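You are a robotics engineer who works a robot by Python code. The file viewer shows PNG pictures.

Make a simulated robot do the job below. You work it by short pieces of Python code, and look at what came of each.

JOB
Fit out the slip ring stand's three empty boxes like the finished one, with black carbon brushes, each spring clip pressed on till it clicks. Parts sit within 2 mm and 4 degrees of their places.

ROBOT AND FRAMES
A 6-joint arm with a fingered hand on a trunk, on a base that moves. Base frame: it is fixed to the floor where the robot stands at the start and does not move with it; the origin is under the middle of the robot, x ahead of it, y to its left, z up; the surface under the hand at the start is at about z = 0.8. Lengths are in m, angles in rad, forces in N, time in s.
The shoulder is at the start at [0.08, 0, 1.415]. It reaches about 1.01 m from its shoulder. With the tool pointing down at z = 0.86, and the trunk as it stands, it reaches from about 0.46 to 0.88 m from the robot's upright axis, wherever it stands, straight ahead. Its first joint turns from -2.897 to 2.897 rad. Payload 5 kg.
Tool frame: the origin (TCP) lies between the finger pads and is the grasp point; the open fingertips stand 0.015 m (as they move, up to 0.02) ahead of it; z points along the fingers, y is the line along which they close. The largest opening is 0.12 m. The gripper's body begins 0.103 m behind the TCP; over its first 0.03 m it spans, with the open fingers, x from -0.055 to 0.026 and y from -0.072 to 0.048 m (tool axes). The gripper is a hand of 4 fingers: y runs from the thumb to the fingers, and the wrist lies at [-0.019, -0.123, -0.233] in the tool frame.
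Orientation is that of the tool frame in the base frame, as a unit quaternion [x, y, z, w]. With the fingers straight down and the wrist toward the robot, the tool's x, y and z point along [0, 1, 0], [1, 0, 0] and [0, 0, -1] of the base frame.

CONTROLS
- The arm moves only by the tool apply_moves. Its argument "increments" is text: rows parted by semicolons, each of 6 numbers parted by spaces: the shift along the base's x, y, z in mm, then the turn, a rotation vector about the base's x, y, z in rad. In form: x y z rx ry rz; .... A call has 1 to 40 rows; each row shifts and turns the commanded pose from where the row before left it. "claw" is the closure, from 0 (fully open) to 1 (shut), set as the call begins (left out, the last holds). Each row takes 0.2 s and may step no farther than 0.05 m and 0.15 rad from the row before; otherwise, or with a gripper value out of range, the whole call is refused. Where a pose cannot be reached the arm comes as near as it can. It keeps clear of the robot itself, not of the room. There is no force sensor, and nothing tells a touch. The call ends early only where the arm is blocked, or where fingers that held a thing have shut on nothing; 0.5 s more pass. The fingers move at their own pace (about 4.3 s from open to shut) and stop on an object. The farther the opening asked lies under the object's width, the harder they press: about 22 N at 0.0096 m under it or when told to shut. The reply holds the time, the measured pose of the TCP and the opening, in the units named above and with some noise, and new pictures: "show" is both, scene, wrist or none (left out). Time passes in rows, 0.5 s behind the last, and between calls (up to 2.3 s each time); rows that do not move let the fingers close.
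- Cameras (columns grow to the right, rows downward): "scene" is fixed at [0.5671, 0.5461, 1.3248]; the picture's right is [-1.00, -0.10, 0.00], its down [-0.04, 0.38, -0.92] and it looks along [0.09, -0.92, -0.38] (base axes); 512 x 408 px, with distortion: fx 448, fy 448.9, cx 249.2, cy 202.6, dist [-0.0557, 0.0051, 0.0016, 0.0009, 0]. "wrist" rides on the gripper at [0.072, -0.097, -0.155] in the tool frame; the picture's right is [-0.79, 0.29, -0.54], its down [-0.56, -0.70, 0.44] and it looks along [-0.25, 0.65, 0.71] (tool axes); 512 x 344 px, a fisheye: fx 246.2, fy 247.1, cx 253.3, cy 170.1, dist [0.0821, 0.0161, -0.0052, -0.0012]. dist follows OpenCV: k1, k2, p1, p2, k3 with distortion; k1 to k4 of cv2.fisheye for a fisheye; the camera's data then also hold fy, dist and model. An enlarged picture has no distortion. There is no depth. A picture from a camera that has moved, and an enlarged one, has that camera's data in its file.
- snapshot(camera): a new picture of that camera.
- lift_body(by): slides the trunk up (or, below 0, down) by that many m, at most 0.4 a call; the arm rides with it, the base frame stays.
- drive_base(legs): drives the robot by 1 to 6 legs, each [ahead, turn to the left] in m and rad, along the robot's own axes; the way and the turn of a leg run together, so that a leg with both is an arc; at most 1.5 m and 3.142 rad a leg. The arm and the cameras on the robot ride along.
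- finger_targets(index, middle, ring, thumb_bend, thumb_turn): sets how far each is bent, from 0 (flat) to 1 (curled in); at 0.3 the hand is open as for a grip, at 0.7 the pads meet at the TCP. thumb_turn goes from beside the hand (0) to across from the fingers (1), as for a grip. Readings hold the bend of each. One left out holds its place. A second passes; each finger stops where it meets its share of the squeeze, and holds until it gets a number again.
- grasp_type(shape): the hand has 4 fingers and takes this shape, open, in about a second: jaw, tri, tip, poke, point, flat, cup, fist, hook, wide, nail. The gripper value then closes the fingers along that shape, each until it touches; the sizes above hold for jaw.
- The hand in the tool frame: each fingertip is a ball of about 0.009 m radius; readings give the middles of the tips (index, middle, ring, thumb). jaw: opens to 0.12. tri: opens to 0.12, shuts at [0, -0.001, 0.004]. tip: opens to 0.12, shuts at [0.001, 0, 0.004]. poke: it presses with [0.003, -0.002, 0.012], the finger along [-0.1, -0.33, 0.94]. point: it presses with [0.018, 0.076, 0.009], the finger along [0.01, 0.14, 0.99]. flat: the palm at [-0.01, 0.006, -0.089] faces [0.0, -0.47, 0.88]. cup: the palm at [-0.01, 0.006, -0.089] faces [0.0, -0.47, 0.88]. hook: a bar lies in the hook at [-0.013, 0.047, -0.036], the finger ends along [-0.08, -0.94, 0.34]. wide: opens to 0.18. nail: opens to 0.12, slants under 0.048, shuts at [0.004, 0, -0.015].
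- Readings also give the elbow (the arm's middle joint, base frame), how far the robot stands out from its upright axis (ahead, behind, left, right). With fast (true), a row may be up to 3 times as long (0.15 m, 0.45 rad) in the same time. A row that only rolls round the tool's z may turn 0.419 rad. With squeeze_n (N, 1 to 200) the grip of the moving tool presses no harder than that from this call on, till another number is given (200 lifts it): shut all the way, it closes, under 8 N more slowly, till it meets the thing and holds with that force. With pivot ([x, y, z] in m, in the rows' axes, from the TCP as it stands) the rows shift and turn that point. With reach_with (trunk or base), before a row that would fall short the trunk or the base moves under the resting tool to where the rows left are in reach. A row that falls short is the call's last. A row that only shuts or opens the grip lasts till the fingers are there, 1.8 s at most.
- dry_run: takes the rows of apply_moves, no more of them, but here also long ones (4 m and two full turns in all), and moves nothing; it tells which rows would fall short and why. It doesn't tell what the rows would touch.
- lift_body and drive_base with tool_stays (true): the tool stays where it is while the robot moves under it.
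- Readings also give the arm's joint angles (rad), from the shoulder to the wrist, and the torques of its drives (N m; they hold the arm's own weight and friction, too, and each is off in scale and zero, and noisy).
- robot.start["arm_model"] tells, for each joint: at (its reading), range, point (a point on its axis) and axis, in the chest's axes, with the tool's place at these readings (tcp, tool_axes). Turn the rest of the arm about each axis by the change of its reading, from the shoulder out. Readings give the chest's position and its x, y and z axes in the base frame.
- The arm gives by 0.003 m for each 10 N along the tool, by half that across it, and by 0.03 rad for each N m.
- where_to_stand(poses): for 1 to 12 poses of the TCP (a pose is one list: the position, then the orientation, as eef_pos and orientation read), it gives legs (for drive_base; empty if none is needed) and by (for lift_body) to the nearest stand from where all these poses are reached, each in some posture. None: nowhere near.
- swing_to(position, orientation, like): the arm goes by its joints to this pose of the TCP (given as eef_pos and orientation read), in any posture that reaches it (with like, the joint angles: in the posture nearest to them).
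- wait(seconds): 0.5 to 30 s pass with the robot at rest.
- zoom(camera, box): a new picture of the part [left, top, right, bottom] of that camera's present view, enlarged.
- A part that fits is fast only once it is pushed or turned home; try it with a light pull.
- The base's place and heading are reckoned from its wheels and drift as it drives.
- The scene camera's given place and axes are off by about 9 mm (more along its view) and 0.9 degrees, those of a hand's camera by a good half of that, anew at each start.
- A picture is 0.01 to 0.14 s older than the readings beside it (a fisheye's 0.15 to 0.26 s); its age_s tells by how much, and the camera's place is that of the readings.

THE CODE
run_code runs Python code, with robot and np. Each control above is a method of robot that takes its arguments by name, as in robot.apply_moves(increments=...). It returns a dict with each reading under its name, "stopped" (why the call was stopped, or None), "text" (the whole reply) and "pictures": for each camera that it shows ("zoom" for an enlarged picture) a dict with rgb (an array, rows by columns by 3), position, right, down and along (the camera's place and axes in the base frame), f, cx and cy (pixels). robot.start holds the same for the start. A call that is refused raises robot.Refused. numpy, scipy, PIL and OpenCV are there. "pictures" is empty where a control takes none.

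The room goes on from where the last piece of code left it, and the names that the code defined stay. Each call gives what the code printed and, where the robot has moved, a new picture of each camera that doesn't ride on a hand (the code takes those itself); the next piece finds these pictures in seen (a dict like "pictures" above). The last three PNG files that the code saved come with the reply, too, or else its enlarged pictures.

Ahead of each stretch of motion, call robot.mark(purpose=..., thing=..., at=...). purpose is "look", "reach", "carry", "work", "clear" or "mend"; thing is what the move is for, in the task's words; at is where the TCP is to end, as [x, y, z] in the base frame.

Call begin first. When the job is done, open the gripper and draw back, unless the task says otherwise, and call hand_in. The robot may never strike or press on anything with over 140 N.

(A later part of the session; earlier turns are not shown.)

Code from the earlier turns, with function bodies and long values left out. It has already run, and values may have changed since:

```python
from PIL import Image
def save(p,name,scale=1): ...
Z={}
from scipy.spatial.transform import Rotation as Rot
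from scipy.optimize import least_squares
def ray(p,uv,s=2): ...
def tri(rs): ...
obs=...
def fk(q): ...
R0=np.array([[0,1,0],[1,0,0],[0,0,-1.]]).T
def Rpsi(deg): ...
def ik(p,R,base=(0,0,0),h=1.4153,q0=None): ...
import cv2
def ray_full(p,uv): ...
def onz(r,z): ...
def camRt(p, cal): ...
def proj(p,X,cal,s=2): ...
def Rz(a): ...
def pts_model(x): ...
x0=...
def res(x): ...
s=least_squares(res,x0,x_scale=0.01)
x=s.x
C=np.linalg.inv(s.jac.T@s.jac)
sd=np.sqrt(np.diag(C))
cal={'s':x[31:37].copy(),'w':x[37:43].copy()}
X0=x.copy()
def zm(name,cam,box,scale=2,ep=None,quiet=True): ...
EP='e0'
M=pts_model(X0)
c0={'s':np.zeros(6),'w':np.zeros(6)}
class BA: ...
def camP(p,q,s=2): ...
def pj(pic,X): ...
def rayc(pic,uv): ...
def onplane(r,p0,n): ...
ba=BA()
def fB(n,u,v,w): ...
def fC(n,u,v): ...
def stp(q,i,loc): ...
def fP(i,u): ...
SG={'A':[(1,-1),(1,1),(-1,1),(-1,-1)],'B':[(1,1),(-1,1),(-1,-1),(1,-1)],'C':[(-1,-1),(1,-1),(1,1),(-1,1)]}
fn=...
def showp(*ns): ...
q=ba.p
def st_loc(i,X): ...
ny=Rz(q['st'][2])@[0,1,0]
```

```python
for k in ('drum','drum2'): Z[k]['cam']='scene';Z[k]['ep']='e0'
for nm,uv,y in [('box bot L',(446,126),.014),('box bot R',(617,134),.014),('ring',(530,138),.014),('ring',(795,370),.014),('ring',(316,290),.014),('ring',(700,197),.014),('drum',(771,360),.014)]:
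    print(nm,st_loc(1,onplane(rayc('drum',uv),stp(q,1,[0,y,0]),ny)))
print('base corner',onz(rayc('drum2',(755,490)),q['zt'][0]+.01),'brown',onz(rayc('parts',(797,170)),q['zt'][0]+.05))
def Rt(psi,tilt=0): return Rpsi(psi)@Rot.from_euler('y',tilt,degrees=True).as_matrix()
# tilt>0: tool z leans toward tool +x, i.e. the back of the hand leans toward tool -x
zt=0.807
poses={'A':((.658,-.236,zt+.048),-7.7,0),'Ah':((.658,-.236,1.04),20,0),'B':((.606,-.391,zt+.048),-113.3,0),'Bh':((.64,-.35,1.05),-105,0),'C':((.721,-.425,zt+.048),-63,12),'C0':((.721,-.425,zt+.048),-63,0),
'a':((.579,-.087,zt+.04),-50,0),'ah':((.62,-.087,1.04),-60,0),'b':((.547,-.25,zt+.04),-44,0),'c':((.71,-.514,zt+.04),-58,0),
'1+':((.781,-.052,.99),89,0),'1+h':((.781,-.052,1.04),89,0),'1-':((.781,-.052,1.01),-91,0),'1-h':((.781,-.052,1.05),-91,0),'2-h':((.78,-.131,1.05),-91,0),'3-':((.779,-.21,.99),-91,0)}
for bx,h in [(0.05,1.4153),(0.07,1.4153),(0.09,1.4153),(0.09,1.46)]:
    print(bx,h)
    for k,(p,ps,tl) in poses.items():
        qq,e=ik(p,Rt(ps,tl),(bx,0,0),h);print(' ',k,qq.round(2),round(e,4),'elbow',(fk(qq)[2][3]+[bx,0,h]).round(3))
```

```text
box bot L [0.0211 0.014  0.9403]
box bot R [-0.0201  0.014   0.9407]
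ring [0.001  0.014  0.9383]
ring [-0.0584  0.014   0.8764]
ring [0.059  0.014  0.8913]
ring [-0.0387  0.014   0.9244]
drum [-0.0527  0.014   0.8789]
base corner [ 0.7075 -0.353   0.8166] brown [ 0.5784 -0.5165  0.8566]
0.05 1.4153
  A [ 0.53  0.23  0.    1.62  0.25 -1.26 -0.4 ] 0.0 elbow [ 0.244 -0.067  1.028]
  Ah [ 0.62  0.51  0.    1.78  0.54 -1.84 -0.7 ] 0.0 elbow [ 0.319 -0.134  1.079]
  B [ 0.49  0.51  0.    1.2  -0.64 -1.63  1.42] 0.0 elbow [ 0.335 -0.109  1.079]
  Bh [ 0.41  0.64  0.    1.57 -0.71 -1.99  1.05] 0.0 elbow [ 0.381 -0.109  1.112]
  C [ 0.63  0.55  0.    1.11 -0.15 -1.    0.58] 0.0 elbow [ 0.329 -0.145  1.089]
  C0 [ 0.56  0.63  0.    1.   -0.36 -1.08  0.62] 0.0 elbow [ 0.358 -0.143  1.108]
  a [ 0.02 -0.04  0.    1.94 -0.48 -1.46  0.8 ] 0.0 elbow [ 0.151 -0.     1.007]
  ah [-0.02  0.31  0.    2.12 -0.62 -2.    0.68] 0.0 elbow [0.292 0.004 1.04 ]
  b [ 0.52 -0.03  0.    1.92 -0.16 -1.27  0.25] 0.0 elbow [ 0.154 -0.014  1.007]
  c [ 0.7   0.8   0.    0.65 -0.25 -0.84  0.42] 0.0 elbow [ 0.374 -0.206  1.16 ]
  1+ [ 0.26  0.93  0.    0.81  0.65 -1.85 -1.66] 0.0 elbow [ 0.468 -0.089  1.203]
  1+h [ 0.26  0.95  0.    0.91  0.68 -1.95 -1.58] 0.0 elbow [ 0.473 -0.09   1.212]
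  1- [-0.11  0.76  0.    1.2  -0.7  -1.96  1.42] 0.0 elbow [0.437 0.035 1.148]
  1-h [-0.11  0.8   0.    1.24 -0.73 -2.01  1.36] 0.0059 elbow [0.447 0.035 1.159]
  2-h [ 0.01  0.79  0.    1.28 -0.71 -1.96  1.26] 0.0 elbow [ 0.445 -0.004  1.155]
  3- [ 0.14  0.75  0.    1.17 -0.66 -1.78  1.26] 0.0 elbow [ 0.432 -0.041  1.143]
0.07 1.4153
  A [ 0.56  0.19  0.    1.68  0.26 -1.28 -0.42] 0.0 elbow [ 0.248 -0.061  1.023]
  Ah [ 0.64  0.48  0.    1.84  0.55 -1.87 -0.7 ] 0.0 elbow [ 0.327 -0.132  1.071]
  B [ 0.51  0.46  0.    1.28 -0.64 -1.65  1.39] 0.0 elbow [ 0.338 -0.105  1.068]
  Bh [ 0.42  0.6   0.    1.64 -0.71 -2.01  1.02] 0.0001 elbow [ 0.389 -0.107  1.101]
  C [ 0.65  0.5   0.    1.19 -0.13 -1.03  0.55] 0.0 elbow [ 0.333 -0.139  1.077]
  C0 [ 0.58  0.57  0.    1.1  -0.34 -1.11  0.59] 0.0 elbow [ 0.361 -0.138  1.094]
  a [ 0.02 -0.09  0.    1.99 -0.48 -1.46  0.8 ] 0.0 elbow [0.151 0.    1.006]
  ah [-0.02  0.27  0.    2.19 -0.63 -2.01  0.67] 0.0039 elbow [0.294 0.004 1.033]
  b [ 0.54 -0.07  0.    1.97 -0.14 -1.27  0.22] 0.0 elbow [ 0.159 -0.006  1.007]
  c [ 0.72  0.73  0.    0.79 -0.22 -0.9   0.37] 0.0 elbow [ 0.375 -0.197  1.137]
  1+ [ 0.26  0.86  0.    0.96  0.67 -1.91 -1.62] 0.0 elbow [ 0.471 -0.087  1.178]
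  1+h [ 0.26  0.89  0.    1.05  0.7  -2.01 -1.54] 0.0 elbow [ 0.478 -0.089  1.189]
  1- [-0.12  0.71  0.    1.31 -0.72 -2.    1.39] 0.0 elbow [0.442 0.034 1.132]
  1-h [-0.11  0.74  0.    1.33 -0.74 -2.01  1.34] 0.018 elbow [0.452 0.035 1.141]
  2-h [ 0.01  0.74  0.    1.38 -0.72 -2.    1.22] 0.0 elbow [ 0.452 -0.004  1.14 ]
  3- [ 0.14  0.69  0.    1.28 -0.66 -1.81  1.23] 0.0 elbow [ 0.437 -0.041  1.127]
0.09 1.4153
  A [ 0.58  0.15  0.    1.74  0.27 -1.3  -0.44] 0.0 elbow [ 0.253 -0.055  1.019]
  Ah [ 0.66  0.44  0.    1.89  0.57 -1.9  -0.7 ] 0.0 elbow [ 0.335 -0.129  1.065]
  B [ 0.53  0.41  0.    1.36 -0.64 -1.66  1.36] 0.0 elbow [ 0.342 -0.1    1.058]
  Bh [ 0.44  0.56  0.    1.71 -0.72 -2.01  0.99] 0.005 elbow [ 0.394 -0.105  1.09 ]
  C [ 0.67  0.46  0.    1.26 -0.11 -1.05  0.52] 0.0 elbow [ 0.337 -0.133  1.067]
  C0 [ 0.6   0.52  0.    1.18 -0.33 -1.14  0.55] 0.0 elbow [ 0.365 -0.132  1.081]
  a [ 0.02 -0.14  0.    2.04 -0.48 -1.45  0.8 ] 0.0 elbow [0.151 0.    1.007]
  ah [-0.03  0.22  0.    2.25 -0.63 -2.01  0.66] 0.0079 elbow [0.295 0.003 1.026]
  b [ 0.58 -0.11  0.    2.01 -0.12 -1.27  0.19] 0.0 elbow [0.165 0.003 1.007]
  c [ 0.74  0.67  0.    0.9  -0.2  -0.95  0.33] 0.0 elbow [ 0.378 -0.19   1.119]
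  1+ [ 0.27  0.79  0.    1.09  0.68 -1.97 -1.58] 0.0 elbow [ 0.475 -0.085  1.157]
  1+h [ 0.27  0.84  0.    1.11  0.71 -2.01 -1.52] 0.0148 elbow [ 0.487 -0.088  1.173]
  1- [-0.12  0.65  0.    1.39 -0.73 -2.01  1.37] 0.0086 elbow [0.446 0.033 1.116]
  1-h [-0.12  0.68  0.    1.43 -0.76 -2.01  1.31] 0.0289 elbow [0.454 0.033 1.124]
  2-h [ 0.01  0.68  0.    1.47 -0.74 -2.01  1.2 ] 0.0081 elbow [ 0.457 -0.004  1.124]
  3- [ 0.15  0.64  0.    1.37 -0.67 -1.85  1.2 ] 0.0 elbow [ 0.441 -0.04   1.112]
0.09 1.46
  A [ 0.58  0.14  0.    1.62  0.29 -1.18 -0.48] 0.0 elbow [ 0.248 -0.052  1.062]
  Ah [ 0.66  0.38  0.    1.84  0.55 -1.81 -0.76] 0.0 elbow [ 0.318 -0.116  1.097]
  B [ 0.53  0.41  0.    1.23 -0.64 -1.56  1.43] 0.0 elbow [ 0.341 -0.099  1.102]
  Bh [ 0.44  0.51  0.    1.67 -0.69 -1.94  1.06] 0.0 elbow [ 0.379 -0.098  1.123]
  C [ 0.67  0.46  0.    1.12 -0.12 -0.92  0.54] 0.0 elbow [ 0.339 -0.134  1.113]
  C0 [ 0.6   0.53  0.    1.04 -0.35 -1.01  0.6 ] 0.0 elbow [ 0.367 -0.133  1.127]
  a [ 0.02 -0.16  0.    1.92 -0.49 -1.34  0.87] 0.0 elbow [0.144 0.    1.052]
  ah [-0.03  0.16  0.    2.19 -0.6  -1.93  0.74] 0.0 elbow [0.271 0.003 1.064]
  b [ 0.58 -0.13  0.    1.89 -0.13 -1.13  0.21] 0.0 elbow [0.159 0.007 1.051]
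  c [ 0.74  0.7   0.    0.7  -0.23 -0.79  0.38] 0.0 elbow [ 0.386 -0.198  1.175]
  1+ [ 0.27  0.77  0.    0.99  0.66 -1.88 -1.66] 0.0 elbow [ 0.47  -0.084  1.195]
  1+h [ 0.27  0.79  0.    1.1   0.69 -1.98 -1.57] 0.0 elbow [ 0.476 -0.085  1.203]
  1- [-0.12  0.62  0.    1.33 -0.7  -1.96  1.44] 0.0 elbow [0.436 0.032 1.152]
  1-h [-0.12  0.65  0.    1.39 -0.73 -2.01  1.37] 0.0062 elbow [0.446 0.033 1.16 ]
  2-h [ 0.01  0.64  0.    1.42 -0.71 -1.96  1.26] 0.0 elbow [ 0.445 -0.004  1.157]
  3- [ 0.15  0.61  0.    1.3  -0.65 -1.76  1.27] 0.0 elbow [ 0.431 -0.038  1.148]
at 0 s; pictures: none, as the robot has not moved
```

```python
print('cam nominal px',pj('hand',[0.5981,-0.0985,1.3316]) if Z['hand'].update(cam='scene',ep='e0') is None else 0)
T=np.array([0.6946,-0.1695,1.1762])
for uv in [(778,97),(727,42),(852,10)]:
    print(uv,R0.T@(onplane(rayc('hand',uv),np.array([0,-0.098,0]),np.array([0,1.,0]))-T))
for uv,y in [((690,203),-.188),((757,150),-.188),((533,80),-.188),((102,528),-.175),((215,360),-.16),((650,255),-.17)]:
    print(uv,R0.T@(onplane(rayc('hand',uv),np.array([0,y,0]),np.array([0,1.,0]))-T))
poses={'a':((.579,-.087,.846),-50,0),'c':((.71,-.514,.846),-58,0),'c5':((.71,-.514,.846),-58,5),
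'1+':((.781,-.052,.99),89,0),'1+5':((.781,-.052,.99),89,-5),'1+h':((.781,-.052,1.045),89,0),'1-h':((.781,-.052,1.04),-91,0),'1-h5':((.781,-.052,1.04),-91,5),'1-in':((.73,-.052,1.04),-85,0),'1-in5':((.73,-.052,1.04),-85,5)}
for bx,h in [(0,1.4153),(0.03,1.4153),(0.04,1.4153),(0.05,1.4153),(0.07,1.45)]:
    print(bx,h,end=': ')
    for k,(p,ps,tl) in poses.items():
        qq,e=ik(p,Rt(ps,tl),(bx,0,0),h);print(k,qq[[3,5]].round(2),round(e,3) or '',end='; ')
    print()
def quat(R): return [float(v) for v in Rot.from_matrix(R).as_quat()]
allp=[list(p)+quat(Rt(ps,tl)) for k,(p,ps,tl) in poses.items() if k in('a','c','1+','1+h','1-h')]
print(robot.where_to_stand(poses=allp)['text'])
def rows_txt(rows): return '; '.join(' '.join(f'{v:.3f}' if i<3 else f'{v:.5f}' for i,v in enumerate(r)) for r in rows)
for k in ('a','c','1+','1-h'):
    p,ps,tl=poses[k]
    print(k,robot.dry_run(increments=rows_txt([np.r_[(np.array(p)-T)*1000,Rot.from_matrix(Rt(ps,tl)@R0.T).as_rotvec()]]))['text'])
```

```text
cam nominal px [[728.8942 120.9807]]
(778, 97) [ 0.0715 -0.1079 -0.1605]
(727, 42) [ 0.0715 -0.0959 -0.1723]
(852, 10) [ 0.0715 -0.1247 -0.1788]
(690, 203) [-0.0185 -0.0814 -0.1348]
(757, 150) [-0.0185 -0.0994 -0.148 ]
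(533, 80) [-0.0185 -0.0392 -0.1658]
(102, 528) [-0.0055  0.0854 -0.0495]
(215, 360) [ 0.0095  0.0456 -0.0965]
(650, 255) [-0.0005 -0.072  -0.1224]
0 1.4153: a [ 1.8  -1.44] ; c [ 0.21 -0.62] 0.015; c5 [ 0.21 -0.58] 0.011; 1+ [ 0.21 -1.57] 0.01; 1+5 [ 0.47 -1.63] ; 1+h [ 0.21 -1.64] 0.001; 1-h [ 0.94 -1.89] ; 1-h5 [ 1.07 -1.87] ; 1-in [ 1.31 -1.98] ; 1-in5 [ 1.41 -1.94] ; 
0.03 1.4153: a [ 1.89 -1.45] ; c [ 0.41 -0.73] ; c5 [ 0.51 -0.74] ; 1+ [ 0.61 -1.76] ; 1+5 [ 0.82 -1.78] ; 1+h [ 0.75 -1.88] ; 1-h [ 1.13 -1.97] ; 1-h5 [ 1.24 -1.94] ; 1-in [ 1.45 -2.01] 0.007; 1-in5 [ 1.54 -1.99] ; 
0.04 1.4153: a [ 1.91 -1.45] ; c [ 0.55 -0.79] ; c5 [ 0.61 -0.79] ; 1+ [ 0.72 -1.81] ; 1+5 [ 0.9  -1.82] ; 1+h [ 0.84 -1.92] ; 1-h [ 1.19 -1.99] ; 1-h5 [ 1.29 -1.96] ; 1-in [ 1.49 -2.01] 0.012; 1-in5 [ 1.58 -2.01] ; 
0.05 1.4153: a [ 1.94 -1.45] ; c [ 0.64 -0.84] ; c5 [ 0.69 -0.82] ; 1+ [ 0.81 -1.85] ; 1+5 [ 0.97 -1.85] ; 1+h [ 0.92 -1.96] ; 1-h [ 1.24 -2.01] 0.001; 1-h5 [ 1.34 -1.98] ; 1-in [ 1.53 -2.01] 0.017; 1-in5 [ 1.62 -2.01] 0.004; 
0.07 1.45: a [ 1.9  -1.36] ; c [ 0.6  -0.76] ; c5 [ 0.64 -0.75] ; 1+ [ 0.88 -1.84] ; 1+5 [ 1.02 -1.83] ; 1+h [ 1.   -1.95] ; 1-h [ 1.3  -1.99] ; 1-h5 [ 1.39 -1.95] ; 1-in [ 1.58 -2.01] 0.008; 1-in5 [ 1.66 -1.99] ; 
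legs: None
by: None
a every row is in reach
fingertips at the last pose, as now bent (base frame): [[0.629, -0.134, 0.842], [0.612, -0.148, 0.841], [0.595, -0.163, 0.846], [0.534, -0.034, 0.844]]
c would fall short: row 1 (row 1: the arm is stretched; short by 0.023 m and 0.052 rad; the last pose is in reach with the trunk moved by -0.05 m; with reach_with the robot looks for a place from which the rows are in reach)
fingertips at the last pose, as now bent (base frame): [[0.752, -0.567, 0.842], [0.734, -0.58, 0.841], [0.716, -0.591, 0.846], [0.673, -0.455, 0.844]]
1+ would fall short: row 1 (row 1: the arm is stretched; short by 0.01 m and 0.07 rad; the last pose is in reach with the trunk moved by -0.05 m; with reach_with the robot looks for a place from which the rows are in reach)
fingertips at the last pose, as now bent (base frame): [[0.774, 0.017, 0.986], [0.796, 0.017, 0.985], [0.818, 0.017, 0.99], [0.779, -0.121, 0.988]]
1-h every row is in reach
fingertips at the last pose, as now bent (base frame): [[0.787, -0.12, 1.036], [0.765, -0.12, 1.035], [0.743, -0.12, 1.04], [0.782, 0.017, 1.038]]
at 0 s; pictures: scene
```

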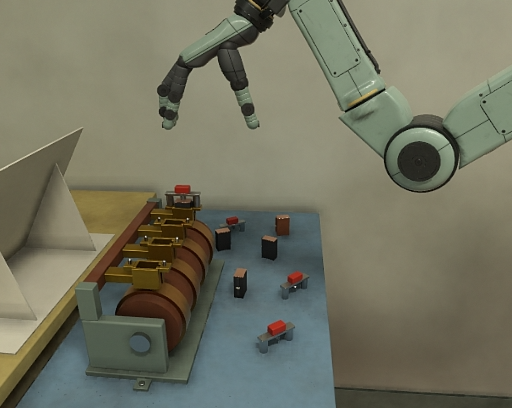

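```python
robot.mark(purpose='reach',thing='black carbon brush',at=[0.658,-0.233,0.856])
r=robot.drive_base(legs=[[0.04,0]]);print(r['text'])
r=robot.grasp_type(shape='tri');print(r['text']);last=r
EP='e1'
zm('hand1','scene',[120,0,300,140])
w=robot.snapshot(camera='wrist')['pictures']['wrist'];save(w,'wf.png',2);print(w['position'],w['along'])
```

```text
t: 1.5
eef_pos: [0.734, -0.1697, 1.178]
orientation: [0.707, 0.707, 0.0, 0.0]
width: 0.1196
shape: jaw
bend: [0.3, 0.3, 0.3, 0.3, 0.97]
fingertips: [[0.0073, 0.0678, 0.004], [-0.0142, 0.0693, 0.0044], [-0.0363, 0.0699, 0.0], [-0.0003, -0.0686, 0.0019]]
joint angles: [0.367, 0.757, 0.0, 1.805, 0.232, -1.941, -0.211]
joint torques: [-0.85, 27.44, -1.22, 4.88, 0.36, 1.45, -0.05]
elbow: [0.4066, -0.1103, 1.143]
trunk travel left (down, up): [-0.694, 0.146]
robot x, y, heading: [0.0387, 0.0001, 0.003]
stands out: [0.785, 0.296, 0.338, 0.338]
chest position: [0.039, 0.001, 1.4152]
chest axes: [[1.0, -0.0002, 0.0011], [0.0002, 1.0, 0.0001], [-0.0011, -0.0001, 1.0]]
t: 2.4
eef_pos: [0.7357, -0.169, 1.1754]
orientation: [0.707, 0.707, 0.0, 0.0]
width: 0.1185
shape: tri
bend: [0.31, 0.3, 0.94, 0.3, 0.97]
fingertips: [[0.0109, 0.0678, 0.0037], [-0.0115, 0.0686, 0.0055], [-0.0332, -0.009, -0.0635], [-0.0003, -0.0686, 0.0019]]
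joint angles: [0.367, 0.757, 0.0, 1.805, 0.232, -1.939, -0.211]
joint torques: [-0.4, 27.4, -1.9, 4.28, 0.25, 1.35, -0.05]
elbow: [0.4066, -0.1103, 1.143]
trunk travel left (down, up): [-0.694, 0.146]
robot x, y, heading: [0.0386, 0.0001, 0.003]
stands out: [0.787, 0.296, 0.338, 0.338]
chest position: [0.0413, 0.0, 1.4144]
chest axes: [[1.0, -0.0002, -0.0004], [0.0002, 1.0, 0.0001], [0.0004, -0.0001, 1.0]]
[ 0.6379 -0.097   1.3311] [ 0.653  -0.253  -0.7139]
at 2 s; pictures: scene, hand1.png, wf.png
```

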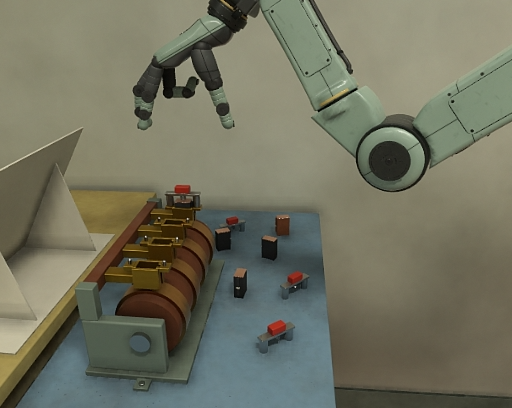

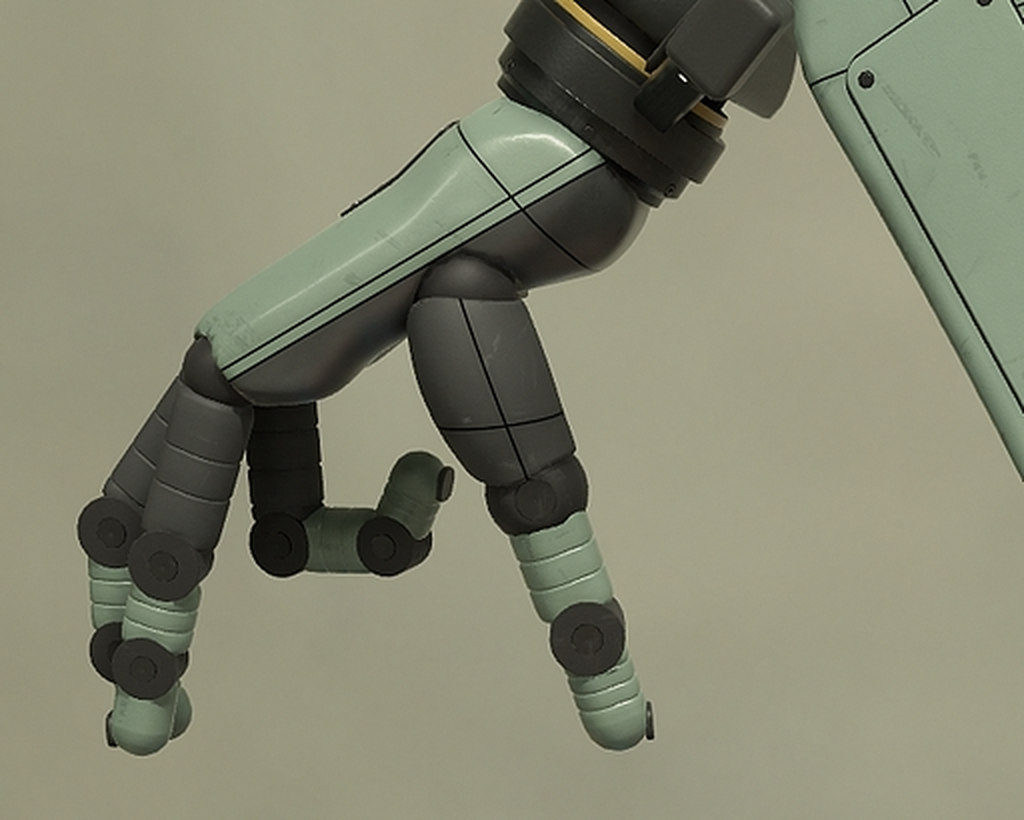

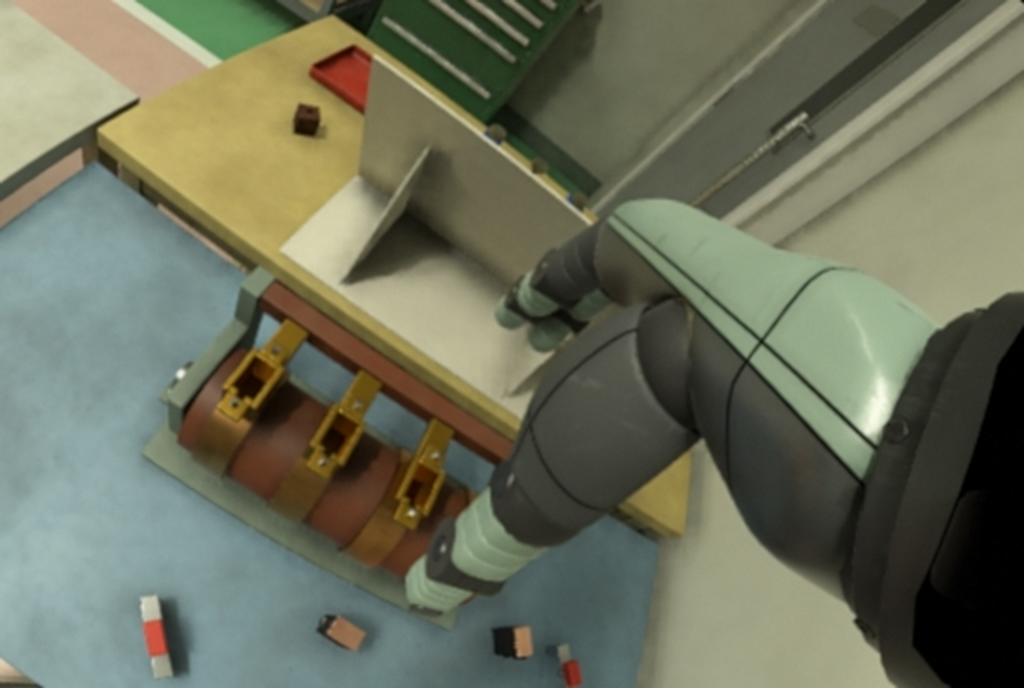

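```python
from scipy.interpolate import PchipInterpolator
WD=np.array([0.0821,0.0161,-0.0052,-0.0012]);SD=np.array([-0.0557,0.0051,0.0016,0.0009,0])
FULL={}
def full(cam):
    p=robot.snapshot(camera=cam)['pictures'][cam];p['cam']=cam;p['ep']=EP;FULL[(cam,EP)]=p;return p
def fullpx(cam,X):
    p=FULL.get((cam,EP)) or full(cam);R,t=camRt(p,ba.p);c=(np.array(X)-t)@R
    if cam=='wrist':
        K=np.array([[246.2,0,253.3],[0,247.1,170.1],[0,0,1]]);return cv2.fisheye.projectPoints(c.reshape(1,1,3),np.zeros(3),np.zeros(3),K,WD)[0].ravel()
    K=np.array([[448,0,249.2],[0,448.9,202.6],[0,0,1]]);return cv2.projectPoints(c.reshape(1,1,3),np.zeros(3),np.zeros(3),K,SD)[0].ravel()
def zat(name,cam,X,h=40):
    u,v=fullpx(cam,X);H=344 if cam=='wrist' else 408;hv=h if cam=='wrist' else h*.8
    u=np.clip(u,h,512-h);v=np.clip(v,hv,H-hv)
    return zm(name,cam,[u-h,v-hv,u+h,v+hv])
zat('e1b','wrist',stp(ba.p,2,[0,0,.98]),70)
cmd=dict(p=np.array([0.7345,-0.1690,1.1760]),psi=0.,tilt=0.,roll=0.)
def Rc(psi,tilt=0,roll=0): return Rpsi(psi)@Rot.from_euler('x',roll,degrees=True).as_matrix()@Rot.from_euler('y',tilt,degrees=True).as_matrix()
def plan(wps,v=0.03,w=0.11,n=None):
    W=np.array([np.r_[cmd['p'],cmd['psi'],cmd['tilt'],cmd['roll']]]+[np.r_[a,np.zeros(6-len(a))] for a in map(np.array,wps)])
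    d=np.maximum(np.linalg.norm(np.diff(W[:,:3],axis=0),axis=1)/v,np.radians(np.linalg.norm(np.diff(W[:,3:],axis=0),axis=1))/w)+1e-6
    S=np.r_[0,np.cumsum(d)];f=PchipInterpolator(S,W);n=n or int(min(40,max(1,np.ceil(S[-1])+(2 if S[-1]>2 else 0))))
    k=np.arange(n);sp=np.minimum(1,np.minimum((k+1)/3,(n-k)/3));u=np.r_[0,np.cumsum(sp)]/sp.sum()*S[-1];Q=f(u)
    rows=[np.r_[(b[:3]-a[:3])*1000,Rot.from_matrix(Rc(*b[3:])@Rc(*a[3:]).T).as_rotvec()] for a,b in zip(Q[:-1],Q[1:])]
    return rows,Q
LOG={};nep=[1]
def after(r):
    global EP,last
    nep[0]+=1;EP=f'e{nep[0]}';last=r;LOG[EP]=dict(r={k:v for k,v in r.items() if k!='pictures'},cmd=dict(cmd));p=full('wrist')
    ba.par(EP,np.zeros(6),[.0004]*3+[.0015]*3)
    Rm=Rot.from_quat(r['orientation']).as_matrix()
    print(EP,'t',r['t'],'stopped',r['stopped'],'eef',r['eef_pos'],'cmd',cmd['p'],'dR',Rot.from_matrix(Rm@Rc(cmd['psi'],cmd['tilt'],cmd['roll']).T).as_rotvec(),'w',r['width'])
    print('   tips',[r['fingertips'][i] for i in (0,1,3)],'bend',r['bend']);print('   ',' | '.join(l for l in r['text'].split('\n') if not l.startswith(('t:','eef','orient','width','shape','bend','fingert','stands','chest axes','robot x','elbow'))))
def go(wps,claw=None,v=0.03,w=0.11,n=None,hold=0,dry=False,**kw):
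    rows,Q=plan(wps,v,w,n);rows+= [np.zeros(6)]*hold
    t=robot.dry_run(increments=rows_txt(rows))['text']
    if dry or not t.startswith('every row'): print(len(rows),t);print(Q.round(3));return None
    if claw is not None: kw['claw']=claw
    r=robot.apply_moves(increments=rows_txt(rows),**kw)
    cmd.update(p=Q[-1,:3].copy(),psi=Q[-1,3],tilt=Q[-1,4],roll=Q[-1,5]);after(r);return r
ba.par('e1',np.zeros(6),[.0004]*3+[.0015]*3);ba.pr['e0']=(np.zeros(6),np.array([.001,.001,.0004,.0015,.0015,.002]))
go([[0.662,-0.228,1.04,-6],[0.654,-0.236,0.905,-7.7]],claw=0.70,v=0.022)
zat('e2A','wrist',[.658,-.236,.85],55);zat('e2s','scene',[.665,-.236,.89],45)
```

```text
e2 t 6.0 stopped None eef [0.6547, -0.2367, 0.9053] cmd [ 0.654 -0.236  0.905] dR [ 0.0002  0.0028 -0.0029] w 0.0352
   tips [[0.0108, 0.0267, 0.0056], [-0.0122, 0.0275, 0.0044], [0.0002, -0.0278, 0.0041]] bend [0.58, 0.58, 0.95, 0.58, 1.0]
    joint angles: [0.531, 0.278, 0.0, 1.714, 0.237, -1.393, -0.367] | joint torques: [0.43, 19.48, -2.07, 7.83, 0.58, 1.38, -0.24] | joints allow a turn about the tool's z of: [2.094, -2.269] | trunk travel left (down, up): [-0.694, 0.146] | chest position: [0.0409, -0.0001, 1.4144]
at 6 s; pictures: scene, e1b.png, e2A.png, e2s.png
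```

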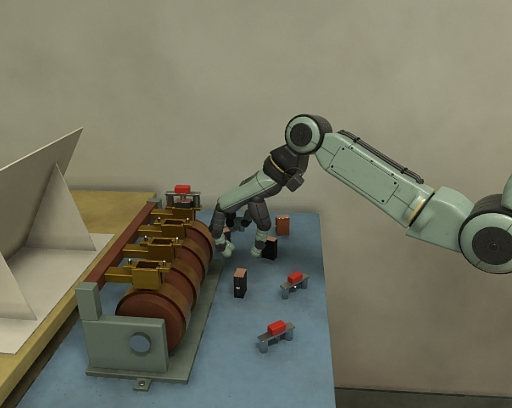

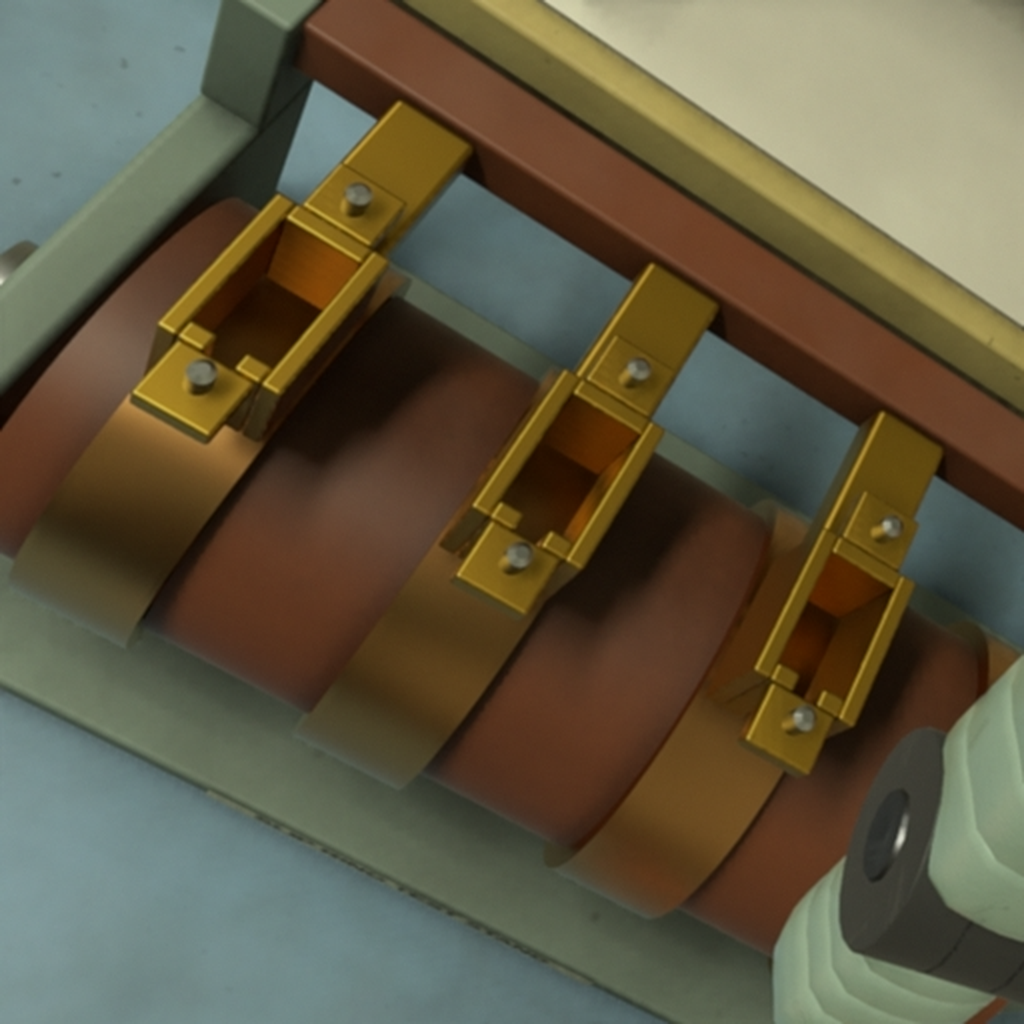

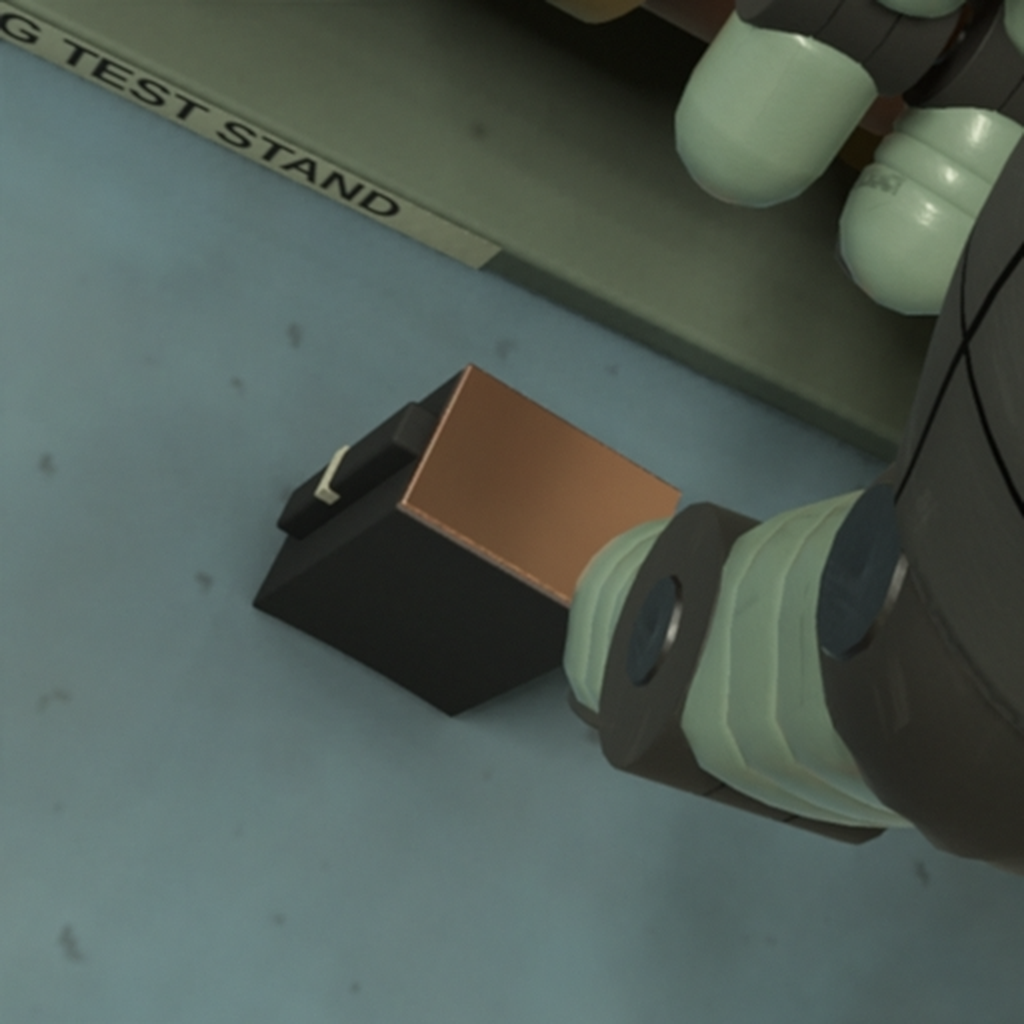

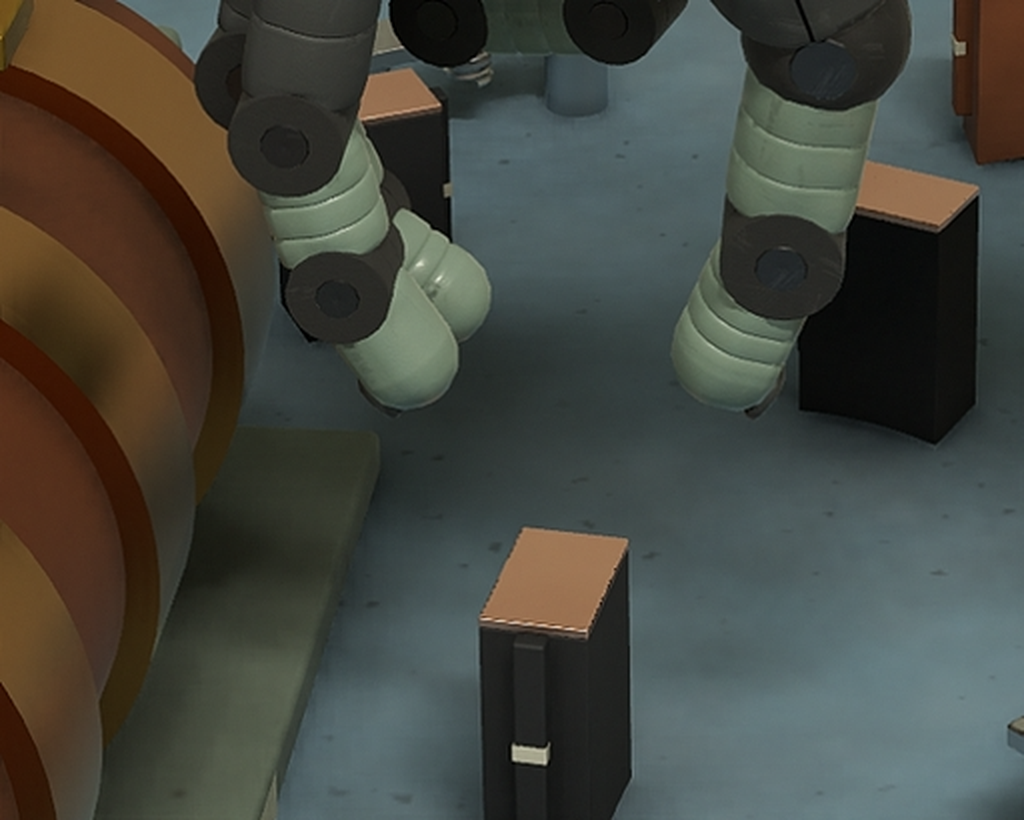

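```python
zat('e2b3','wrist',stp(ba.p,3,[0,-0.02,.98]),75);zat('e2b1','wrist',stp(ba.p,1,[0,-.04,.98]),65);zat('e2a','wrist',[.579,-.087,.83],45)
print(pj('e2b3',[fP(3,1)(ba.p),fP(3,-1)(ba.p)]),pj('e2b1',[fP(i,u)(ba.p) for i in (1,2) for u in (1,-1)]),pj('e2a',[fC('a',*s_)(ba.p) for s_ in SG['A']]))
```

```text
[[401.8549 406.3926]
 [372.9235 563.9929]] [[ 335.3635 -362.4308]
 [  70.1055 -317.8936]
 [ 879.4207  102.1208]
 [ 759.9305  230.8725]] [[585.1936 169.9507]
 [411.1367 198.5675]
 [465.444  784.186 ]
 [655.7506 716.0152]]
at 6 s; pictures: e2b3.png, e2b1.png, e2a.png
```

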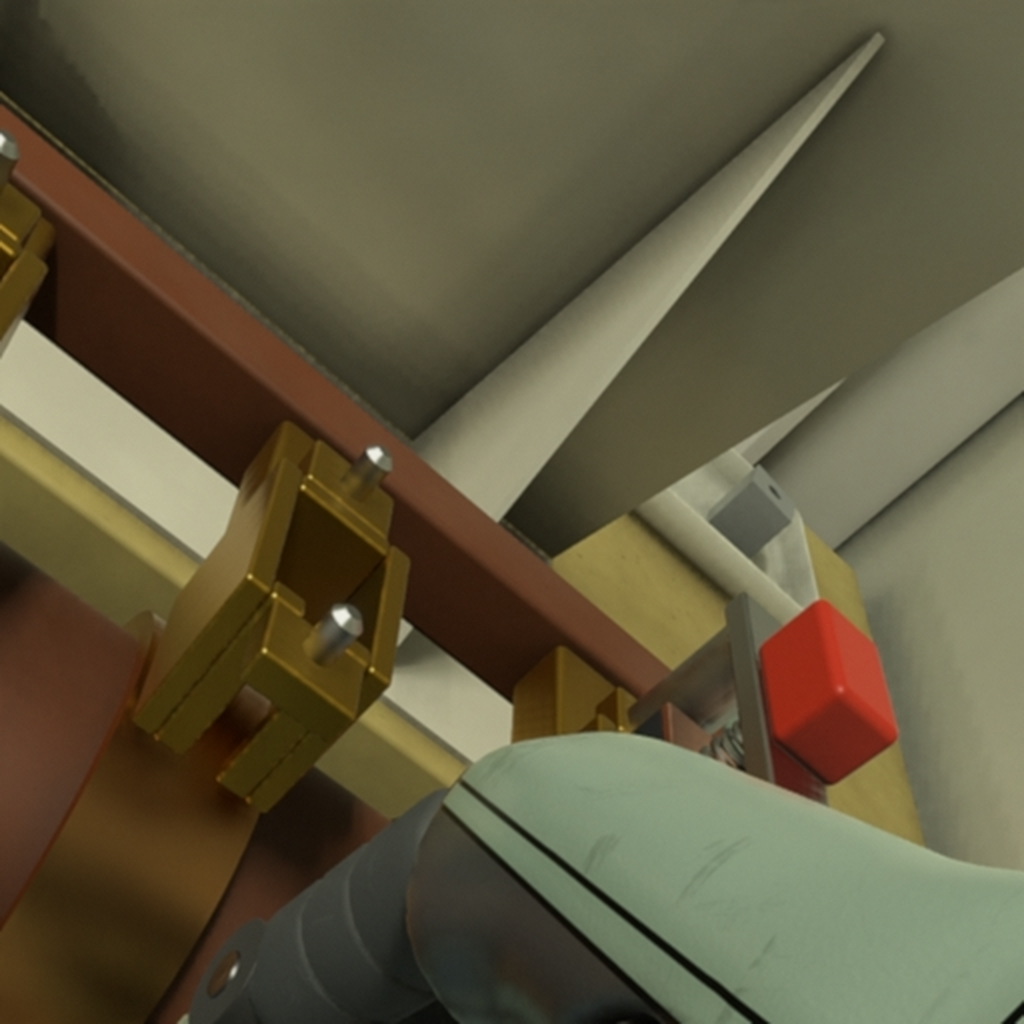

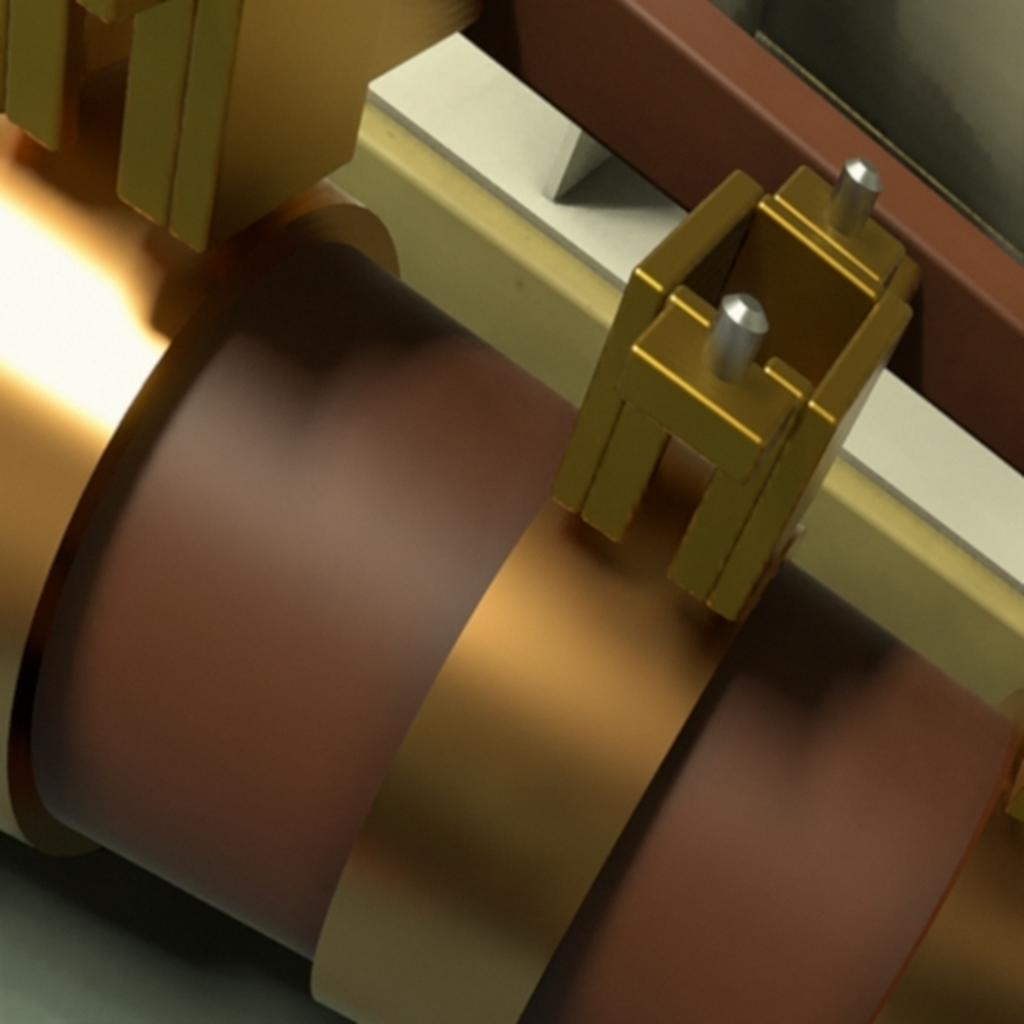

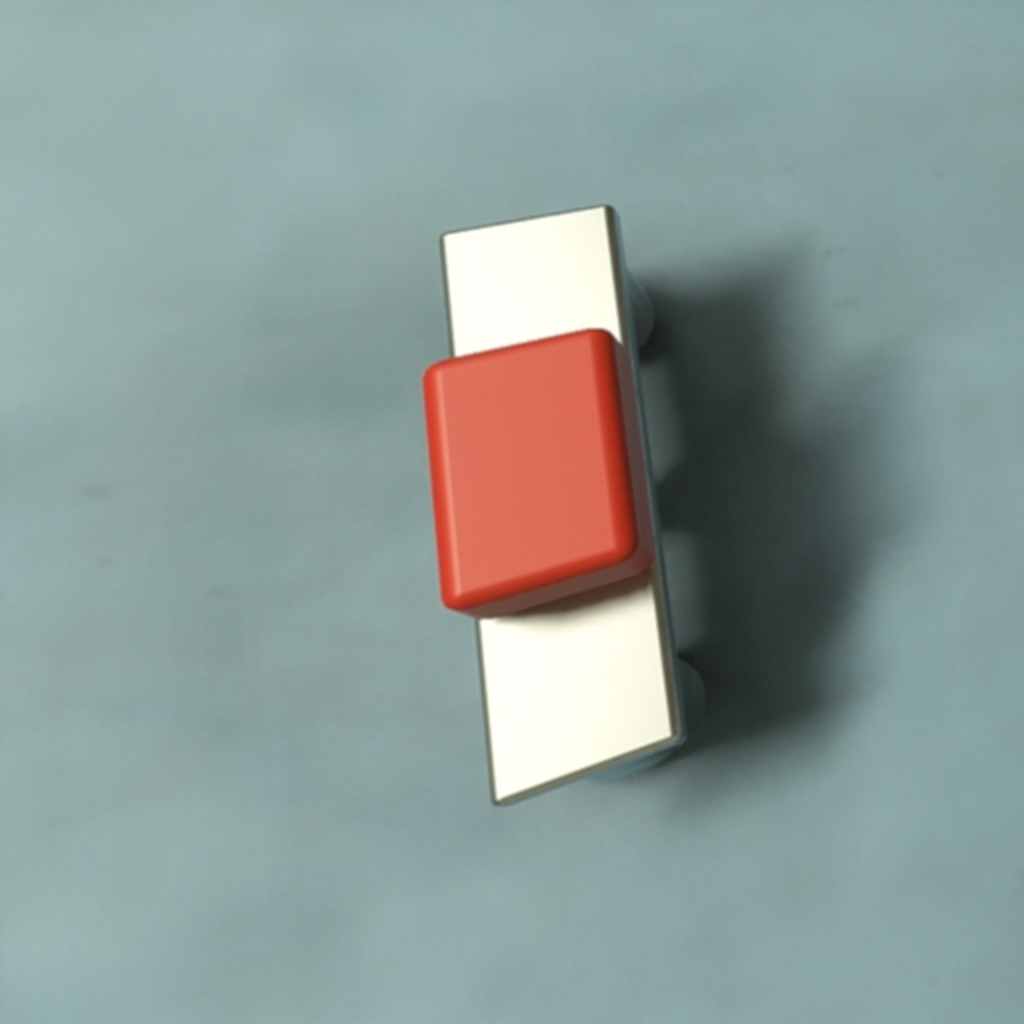

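```python
for (i,u),uv in {(1,1):(358,195),(1,-1):(202,373),(2,1):(639,369),(2,-1):(519,555),(3,1):(892,526),(3,-1):(805,718)}.items(): ba.add('e1b',uv,fP(i,u),1.5,'pin')
ba.add('e2b3',(380,455),fP(3,1));ba.add('e2b3',(349,615),fP(3,-1));ba.add('e2b1',(864,167),fP(2,1),2);ba.add('e2b1',(746,303),fP(2,-1),2)
for s_,uv in zip(SG['A'],[(613,204),(440,234),(493,806),(681,738)]): ba.add('e2a',uv,fC('a',*s_),2,'a')
for s_,uv in [((1,-1,1),(472,363)),((1,1,1),(402,503)),((-1,-1,1),(683,493)),((1,1,0),(252,604)),((-1,1,0),(452,716))]: ba.add('e2A',uv,fB('A',*s_),1.5,'A')
def tie(nm,a,b,sa=1.5,sb=3):
    ba.par(nm,tri([rayc(*a),rayc(*b)])[0]);ba.add(*a,(lambda q:q[nm]),sa,nm);ba.add(*b,(lambda q:q[nm]),sb,nm)
tie('tIP2',('e2s',(782,268)),('e2A',(652,630)));tie('tMCP2',('e2s',(824,70)),('e2A',(857,570)))
LOG['e0']=dict(r=robot.start);FULL[('wrist','e0')]=dict(robot.start['pictures']['wrist'],cam='wrist',ep='e0')
def camnom(ep):
    p=FULL[('wrist',ep)];U,_,Vt=np.linalg.svd(np.array([p['right'],p['down'],p['along']]).T);return U@Vt,np.array(p['position'])
def upd_mount():
    global MR,MT
    ts=[];Rs=[]
    for ep,l in LOG.items():
        Rm=Rot.from_quat(l['r']['orientation']).as_matrix();R,t=camnom(ep);Rs.append(Rm.T@R)
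    MR=Rot.from_matrix(Rs).mean().as_matrix()
    for ep,l in LOG.items():
        R,t=camnom(ep);ts.append(MR@R.T@(t-l['r']['eef_pos']))
    MT=np.mean(ts,0);return np.array(ts)
print(upd_mount());MT=np.clip(MT,[.0715,-.0975,-.1555],[.0725,-.0965,-.1545])
def tool(ep,q=None):
    R,t=camnom(ep)
    if q is not None: t=t+q[ep][:3];R=Rot.from_rotvec(q[ep][3:]).as_matrix()@R
    Rt_=R@MR.T;return Rt_,t-Rt_@MT
def fT(ep,loc):
    loc=np.array(loc)
    def f(q): R,t=tool(ep,q);return t+R@loc
    return f
ft=last['fingertips']
for i,uv in [(0,(406,357)),(1,(440,292)),(3,(725,358))]: ba.add('e2s',uv,fT('e2',ft[i]),5,'tip')
for i,uv in [(0,(757,127)),(1,(917,238))]: ba.add('e2A',uv,fT('e2',ft[i]),7,'tip')
ba.solve(show=2.2);showp();print(tool('e2',ba.p))
R,t=tool('e2',ba.p)
print('mid PIP outer',R.T@(onplane(rayc('e2s',(195,75)),t+R@[-.003,0,0],R[:,0])-t),'idx PIP outer',R.T@(onplane(rayc('e2s',(228,142)),t+R@[.02,0,0],R[:,0])-t))
```

```text
[[ 0.0698 -0.0972 -0.1545]
 [ 0.0711 -0.0967 -0.1559]]
rms 0.8025338583117327
  out w1 [183. 449.] p1n [ 0.0133 -3.9492]
  out w1 [773. 606.] p3f [ 2.8432 -2.2914]
  out w2 [827. 398.] A2b [-2.6178  2.1075]
  out e2A [402. 503.] A [ 2.7311 -2.9521]
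  out e2s [782. 268.] tIP2 [-4.1154 -1.541 ]
  out e2A [652. 630.] tIP2 [-3.189   5.9865]
  out e2s [824.  70.] tMCP2 [-4.3233 -2.1392]
  out e2A [757. 127.] tip [-13.512   10.1122]
s [ 0.0057 -0.0064 -0.0105 -0.0008 -0.0011  0.0074] [0.0031 0.0009 0.0029 0.0009 0.0037 0.002 ]
w [ 0.0065  0.003  -0.0221  0.0044  0.0057  0.001 ] [0.0008 0.0008 0.001  0.0026 0.0029 0.0031]
fs [ 0.0025 -0.0025] [0.0027 0.0023]
e0 [ 0.0007 -0.0001 -0.0006  0.0001  0.003   0.0004] [0.0006 0.0006 0.0005 0.0012 0.0016 0.0013]
zt [0.7985] [0.001]
bd [0.0319 0.0198 0.0514] [0.0001 0.0001 0.0002]
cd [0.0719 0.0155 0.0284] [0.0002 0.0001 0.0003]
pin [0.0566 0.0808 0.9813] [0.0002 0.0002 0.0007]
st [ 0.7832 -0.0507 -0.0121] [0.0008 0.0009 0.0042]
A [ 0.6576 -0.2395  1.4388] [0.0006 0.001  0.0055]
B [ 0.6052 -0.3985 -0.4045] [0.0011 0.0012 0.0077]
C [ 0.7229 -0.4328  3.6145] [0.0011 0.0013 0.0094]
a [ 0.5766 -0.0877  0.6981] [0.0008 0.0011 0.0046]
b [ 0.5445 -0.2545  0.8042] [0.0008 0.0012 0.0052]
c [ 0.7112 -0.5246  0.5631] [0.0015 0.0016 0.0078]
tIP [ 0.6307 -0.1582  1.1991] [0.0006 0.001  0.0006]
tMCP [ 0.6431 -0.1526  1.2388] [0.0006 0.001  0.0006]
iDIP [ 0.757  -0.1511  1.191 ] [0.0006 0.0009 0.0006]
iPIP [ 0.747  -0.1487  1.22  ] [0.0006 0.0009 0.0006]
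e1 [-0.0001 -0.0001  0.0001 -0.0005  0.0003 -0.0001] [0.0004 0.0004 0.0004 0.0012 0.0013 0.0013]
e2 [-0.0001  0.      0.0002  0.0002 -0.0042 -0.0004] [0.0004 0.0004 0.0004 0.0012 0.0019 0.0012]
tIP2 [ 0.6163 -0.2235  0.9236] [0.0007 0.0011 0.0009]
tMCP2 [ 0.6089 -0.2185  0.9641] [0.0007 0.0011 0.0009]
(array([[ 0.1358,  0.9907,  0.0018],
       [ 0.9907, -0.1358,  0.0001],
       [ 0.0003,  0.0018, -1.    ]]), array([ 0.6547, -0.2383,  0.9051]))
mid PIP outer [-0.003   0.0682 -0.0378] idx PIP outer [ 0.02    0.0548 -0.0372]
at 6 s; pictures: none, as the robot has not moved
```

```python
old={k:Z[k] for k in ('e2A','e2s')}
for k in ('e2A','e2b3','e2a'): print(k,Z[k]['position'],Z[k]['along'],Z[k]['f'],Z[k]['cx'],Z[k]['cy'])
import copy
def trial(mod):
    sv=(copy.deepcopy(ba.p),copy.deepcopy(ba.pr));mod();ba.solve(show=2.5);showp('s','w','fs','e0','e1','e2','zt','A','st','pin');ba.p,ba.pr=sv
def m1(): ba.pr['fs']=(np.zeros(2),np.array([.02,.02]))
trial(m1)
def m2(): ba.pr['w']=(np.zeros(6),np.array([.02,.02,.03,.02,.02,.02]));ba.pr['e2']=(np.zeros(6),np.array([.002]*3+[.01]*3))
trial(m2)
from PIL import ImageDraw
def crop(pic,pts,name,h=40,k=5):
    im=Image.fromarray(np.asarray(Z[pic]['rgb']).astype('uint8'));im=im.resize((im.width*2,im.height*2),Image.BICUBIC)
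    n=len(pts);cols=min(n,3);W=2*h*k;out=Image.new('RGB',(cols*W,((n+2)//3)*W))
    for i,(u,v) in enumerate(pts):
        x0,y0=int(round(u))-h,int(round(v))-h;c=im.crop((x0,y0,x0+2*h,y0+2*h)).resize((W,W),Image.BICUBIC);d=ImageDraw.Draw(c);a,b=(u-x0+.5)*k,(v-y0+.5)*k
        d.line([a-8,b,a+8,b],fill=(0,255,255));d.line([a,b-8,a,b+8],fill=(0,255,255));out.paste(c,((i%3)*W,(i//3)*W))
    out.save(name)
crop('e2A',pj('e2A',[fB('A',*s_)(ba.p) for s_ in [(1,-1,1),(1,1,1),(-1,-1,1),(1,1,0),(-1,1,0)]]+[ba.p['tIP2']]),'c.png',h=40,k=4)
```

```text
e2A [ 0.5682 -0.1544  1.06  ] [ 0.6116 -0.3366 -0.716 ] 1051.6 422.1 -7.9
e2b3 [ 0.5682 -0.1544  1.06  ] [ 0.6116 -0.3366 -0.716 ] 672.1 80.4 566.8
e2a [ 0.5682 -0.1544  1.06  ] [ 0.6116 -0.3366 -0.716 ] 666.5 1009.8 -12.4
rms 0.7997565288656331
  out w1 [183. 449.] p1n [-0.0757 -4.0843]
  out e2A [402. 503.] A [ 2.7021 -3.0406]
  out e2s [782. 268.] tIP2 [-4.2467 -1.5569]
  out e2s [824.  70.] tMCP2 [-4.5886 -2.1939]
s [ 0.0058 -0.0064 -0.0142 -0.001  -0.0012  0.0075] [0.0031 0.0009 0.004  0.001  0.0038 0.002 ]
w [ 0.0066  0.0031 -0.0217  0.005   0.0055  0.0011] [0.0008 0.0008 0.001  0.0026 0.0029 0.0031]
fs [ 0.0068 -0.0044] [0.0045 0.0031]
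e0 [ 0.0007 -0.0002 -0.0006  0.0001  0.0029  0.0005] [0.0006 0.0006 0.0005 0.0012 0.0016 0.0013]
e1 [-0.0001 -0.0001  0.0001 -0.0006  0.0002 -0.0002] [0.0004 0.0004 0.0004 0.0012 0.0012 0.0013]
e2 [-0.0001  0.0001  0.0002  0.0003 -0.0039 -0.0004] [0.0004 0.0004 0.0004 0.0012 0.0019 0.0012]
zt [0.7985] [0.001]
A [ 0.6576 -0.2394  1.4387] [0.0007 0.001  0.0055]
st [ 0.7832 -0.0506 -0.0122] [0.0008 0.001  0.0042]
pin [0.0566 0.0809 0.9812] [0.0002 0.0002 0.0007]
rms 0.7734528016330884
  out w1 [183. 449.] p1n [-0.0616 -4.0742]
  out w1 [773. 606.] p3f [ 2.9658 -2.3588]
  out e2A [402. 503.] A [ 3.1095 -3.5143]
s [ 0.0051 -0.0079 -0.0036 -0.001  -0.0009  0.0072] [0.0043 0.0011 0.0047 0.001  0.0055 0.0026]
w [ 0.0067  0.0029 -0.02    0.0019  0.0042 -0.0003] [0.0009 0.001  0.0014 0.0038 0.0036 0.0046]
fs [ 0.0026 -0.0017] [0.0028 0.0023]
e0 [ 0.0003  0.     -0.0007  0.0005  0.0007 -0.    ] [0.0006 0.0006 0.0005 0.0013 0.0014 0.0016]
e1 [-0.0001 -0.      0.0002 -0.0003 -0.0001 -0.0002] [0.0004 0.0004 0.0004 0.0013 0.0012 0.0013]
e2 [-0.0011  0.0008  0.0023  0.0003 -0.0104 -0.0007] [0.0009 0.0011 0.0015 0.0023 0.0023 0.0021]
zt [0.8023] [0.0022]
A [ 0.6578 -0.2387  1.4389] [0.0009 0.0013 0.0071]
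st [ 0.7821 -0.0518 -0.0122] [0.001  0.0011 0.0061]
pin [0.056  0.08   0.9833] [0.0003 0.0005 0.0013]
at 6 s; pictures: c.png
```

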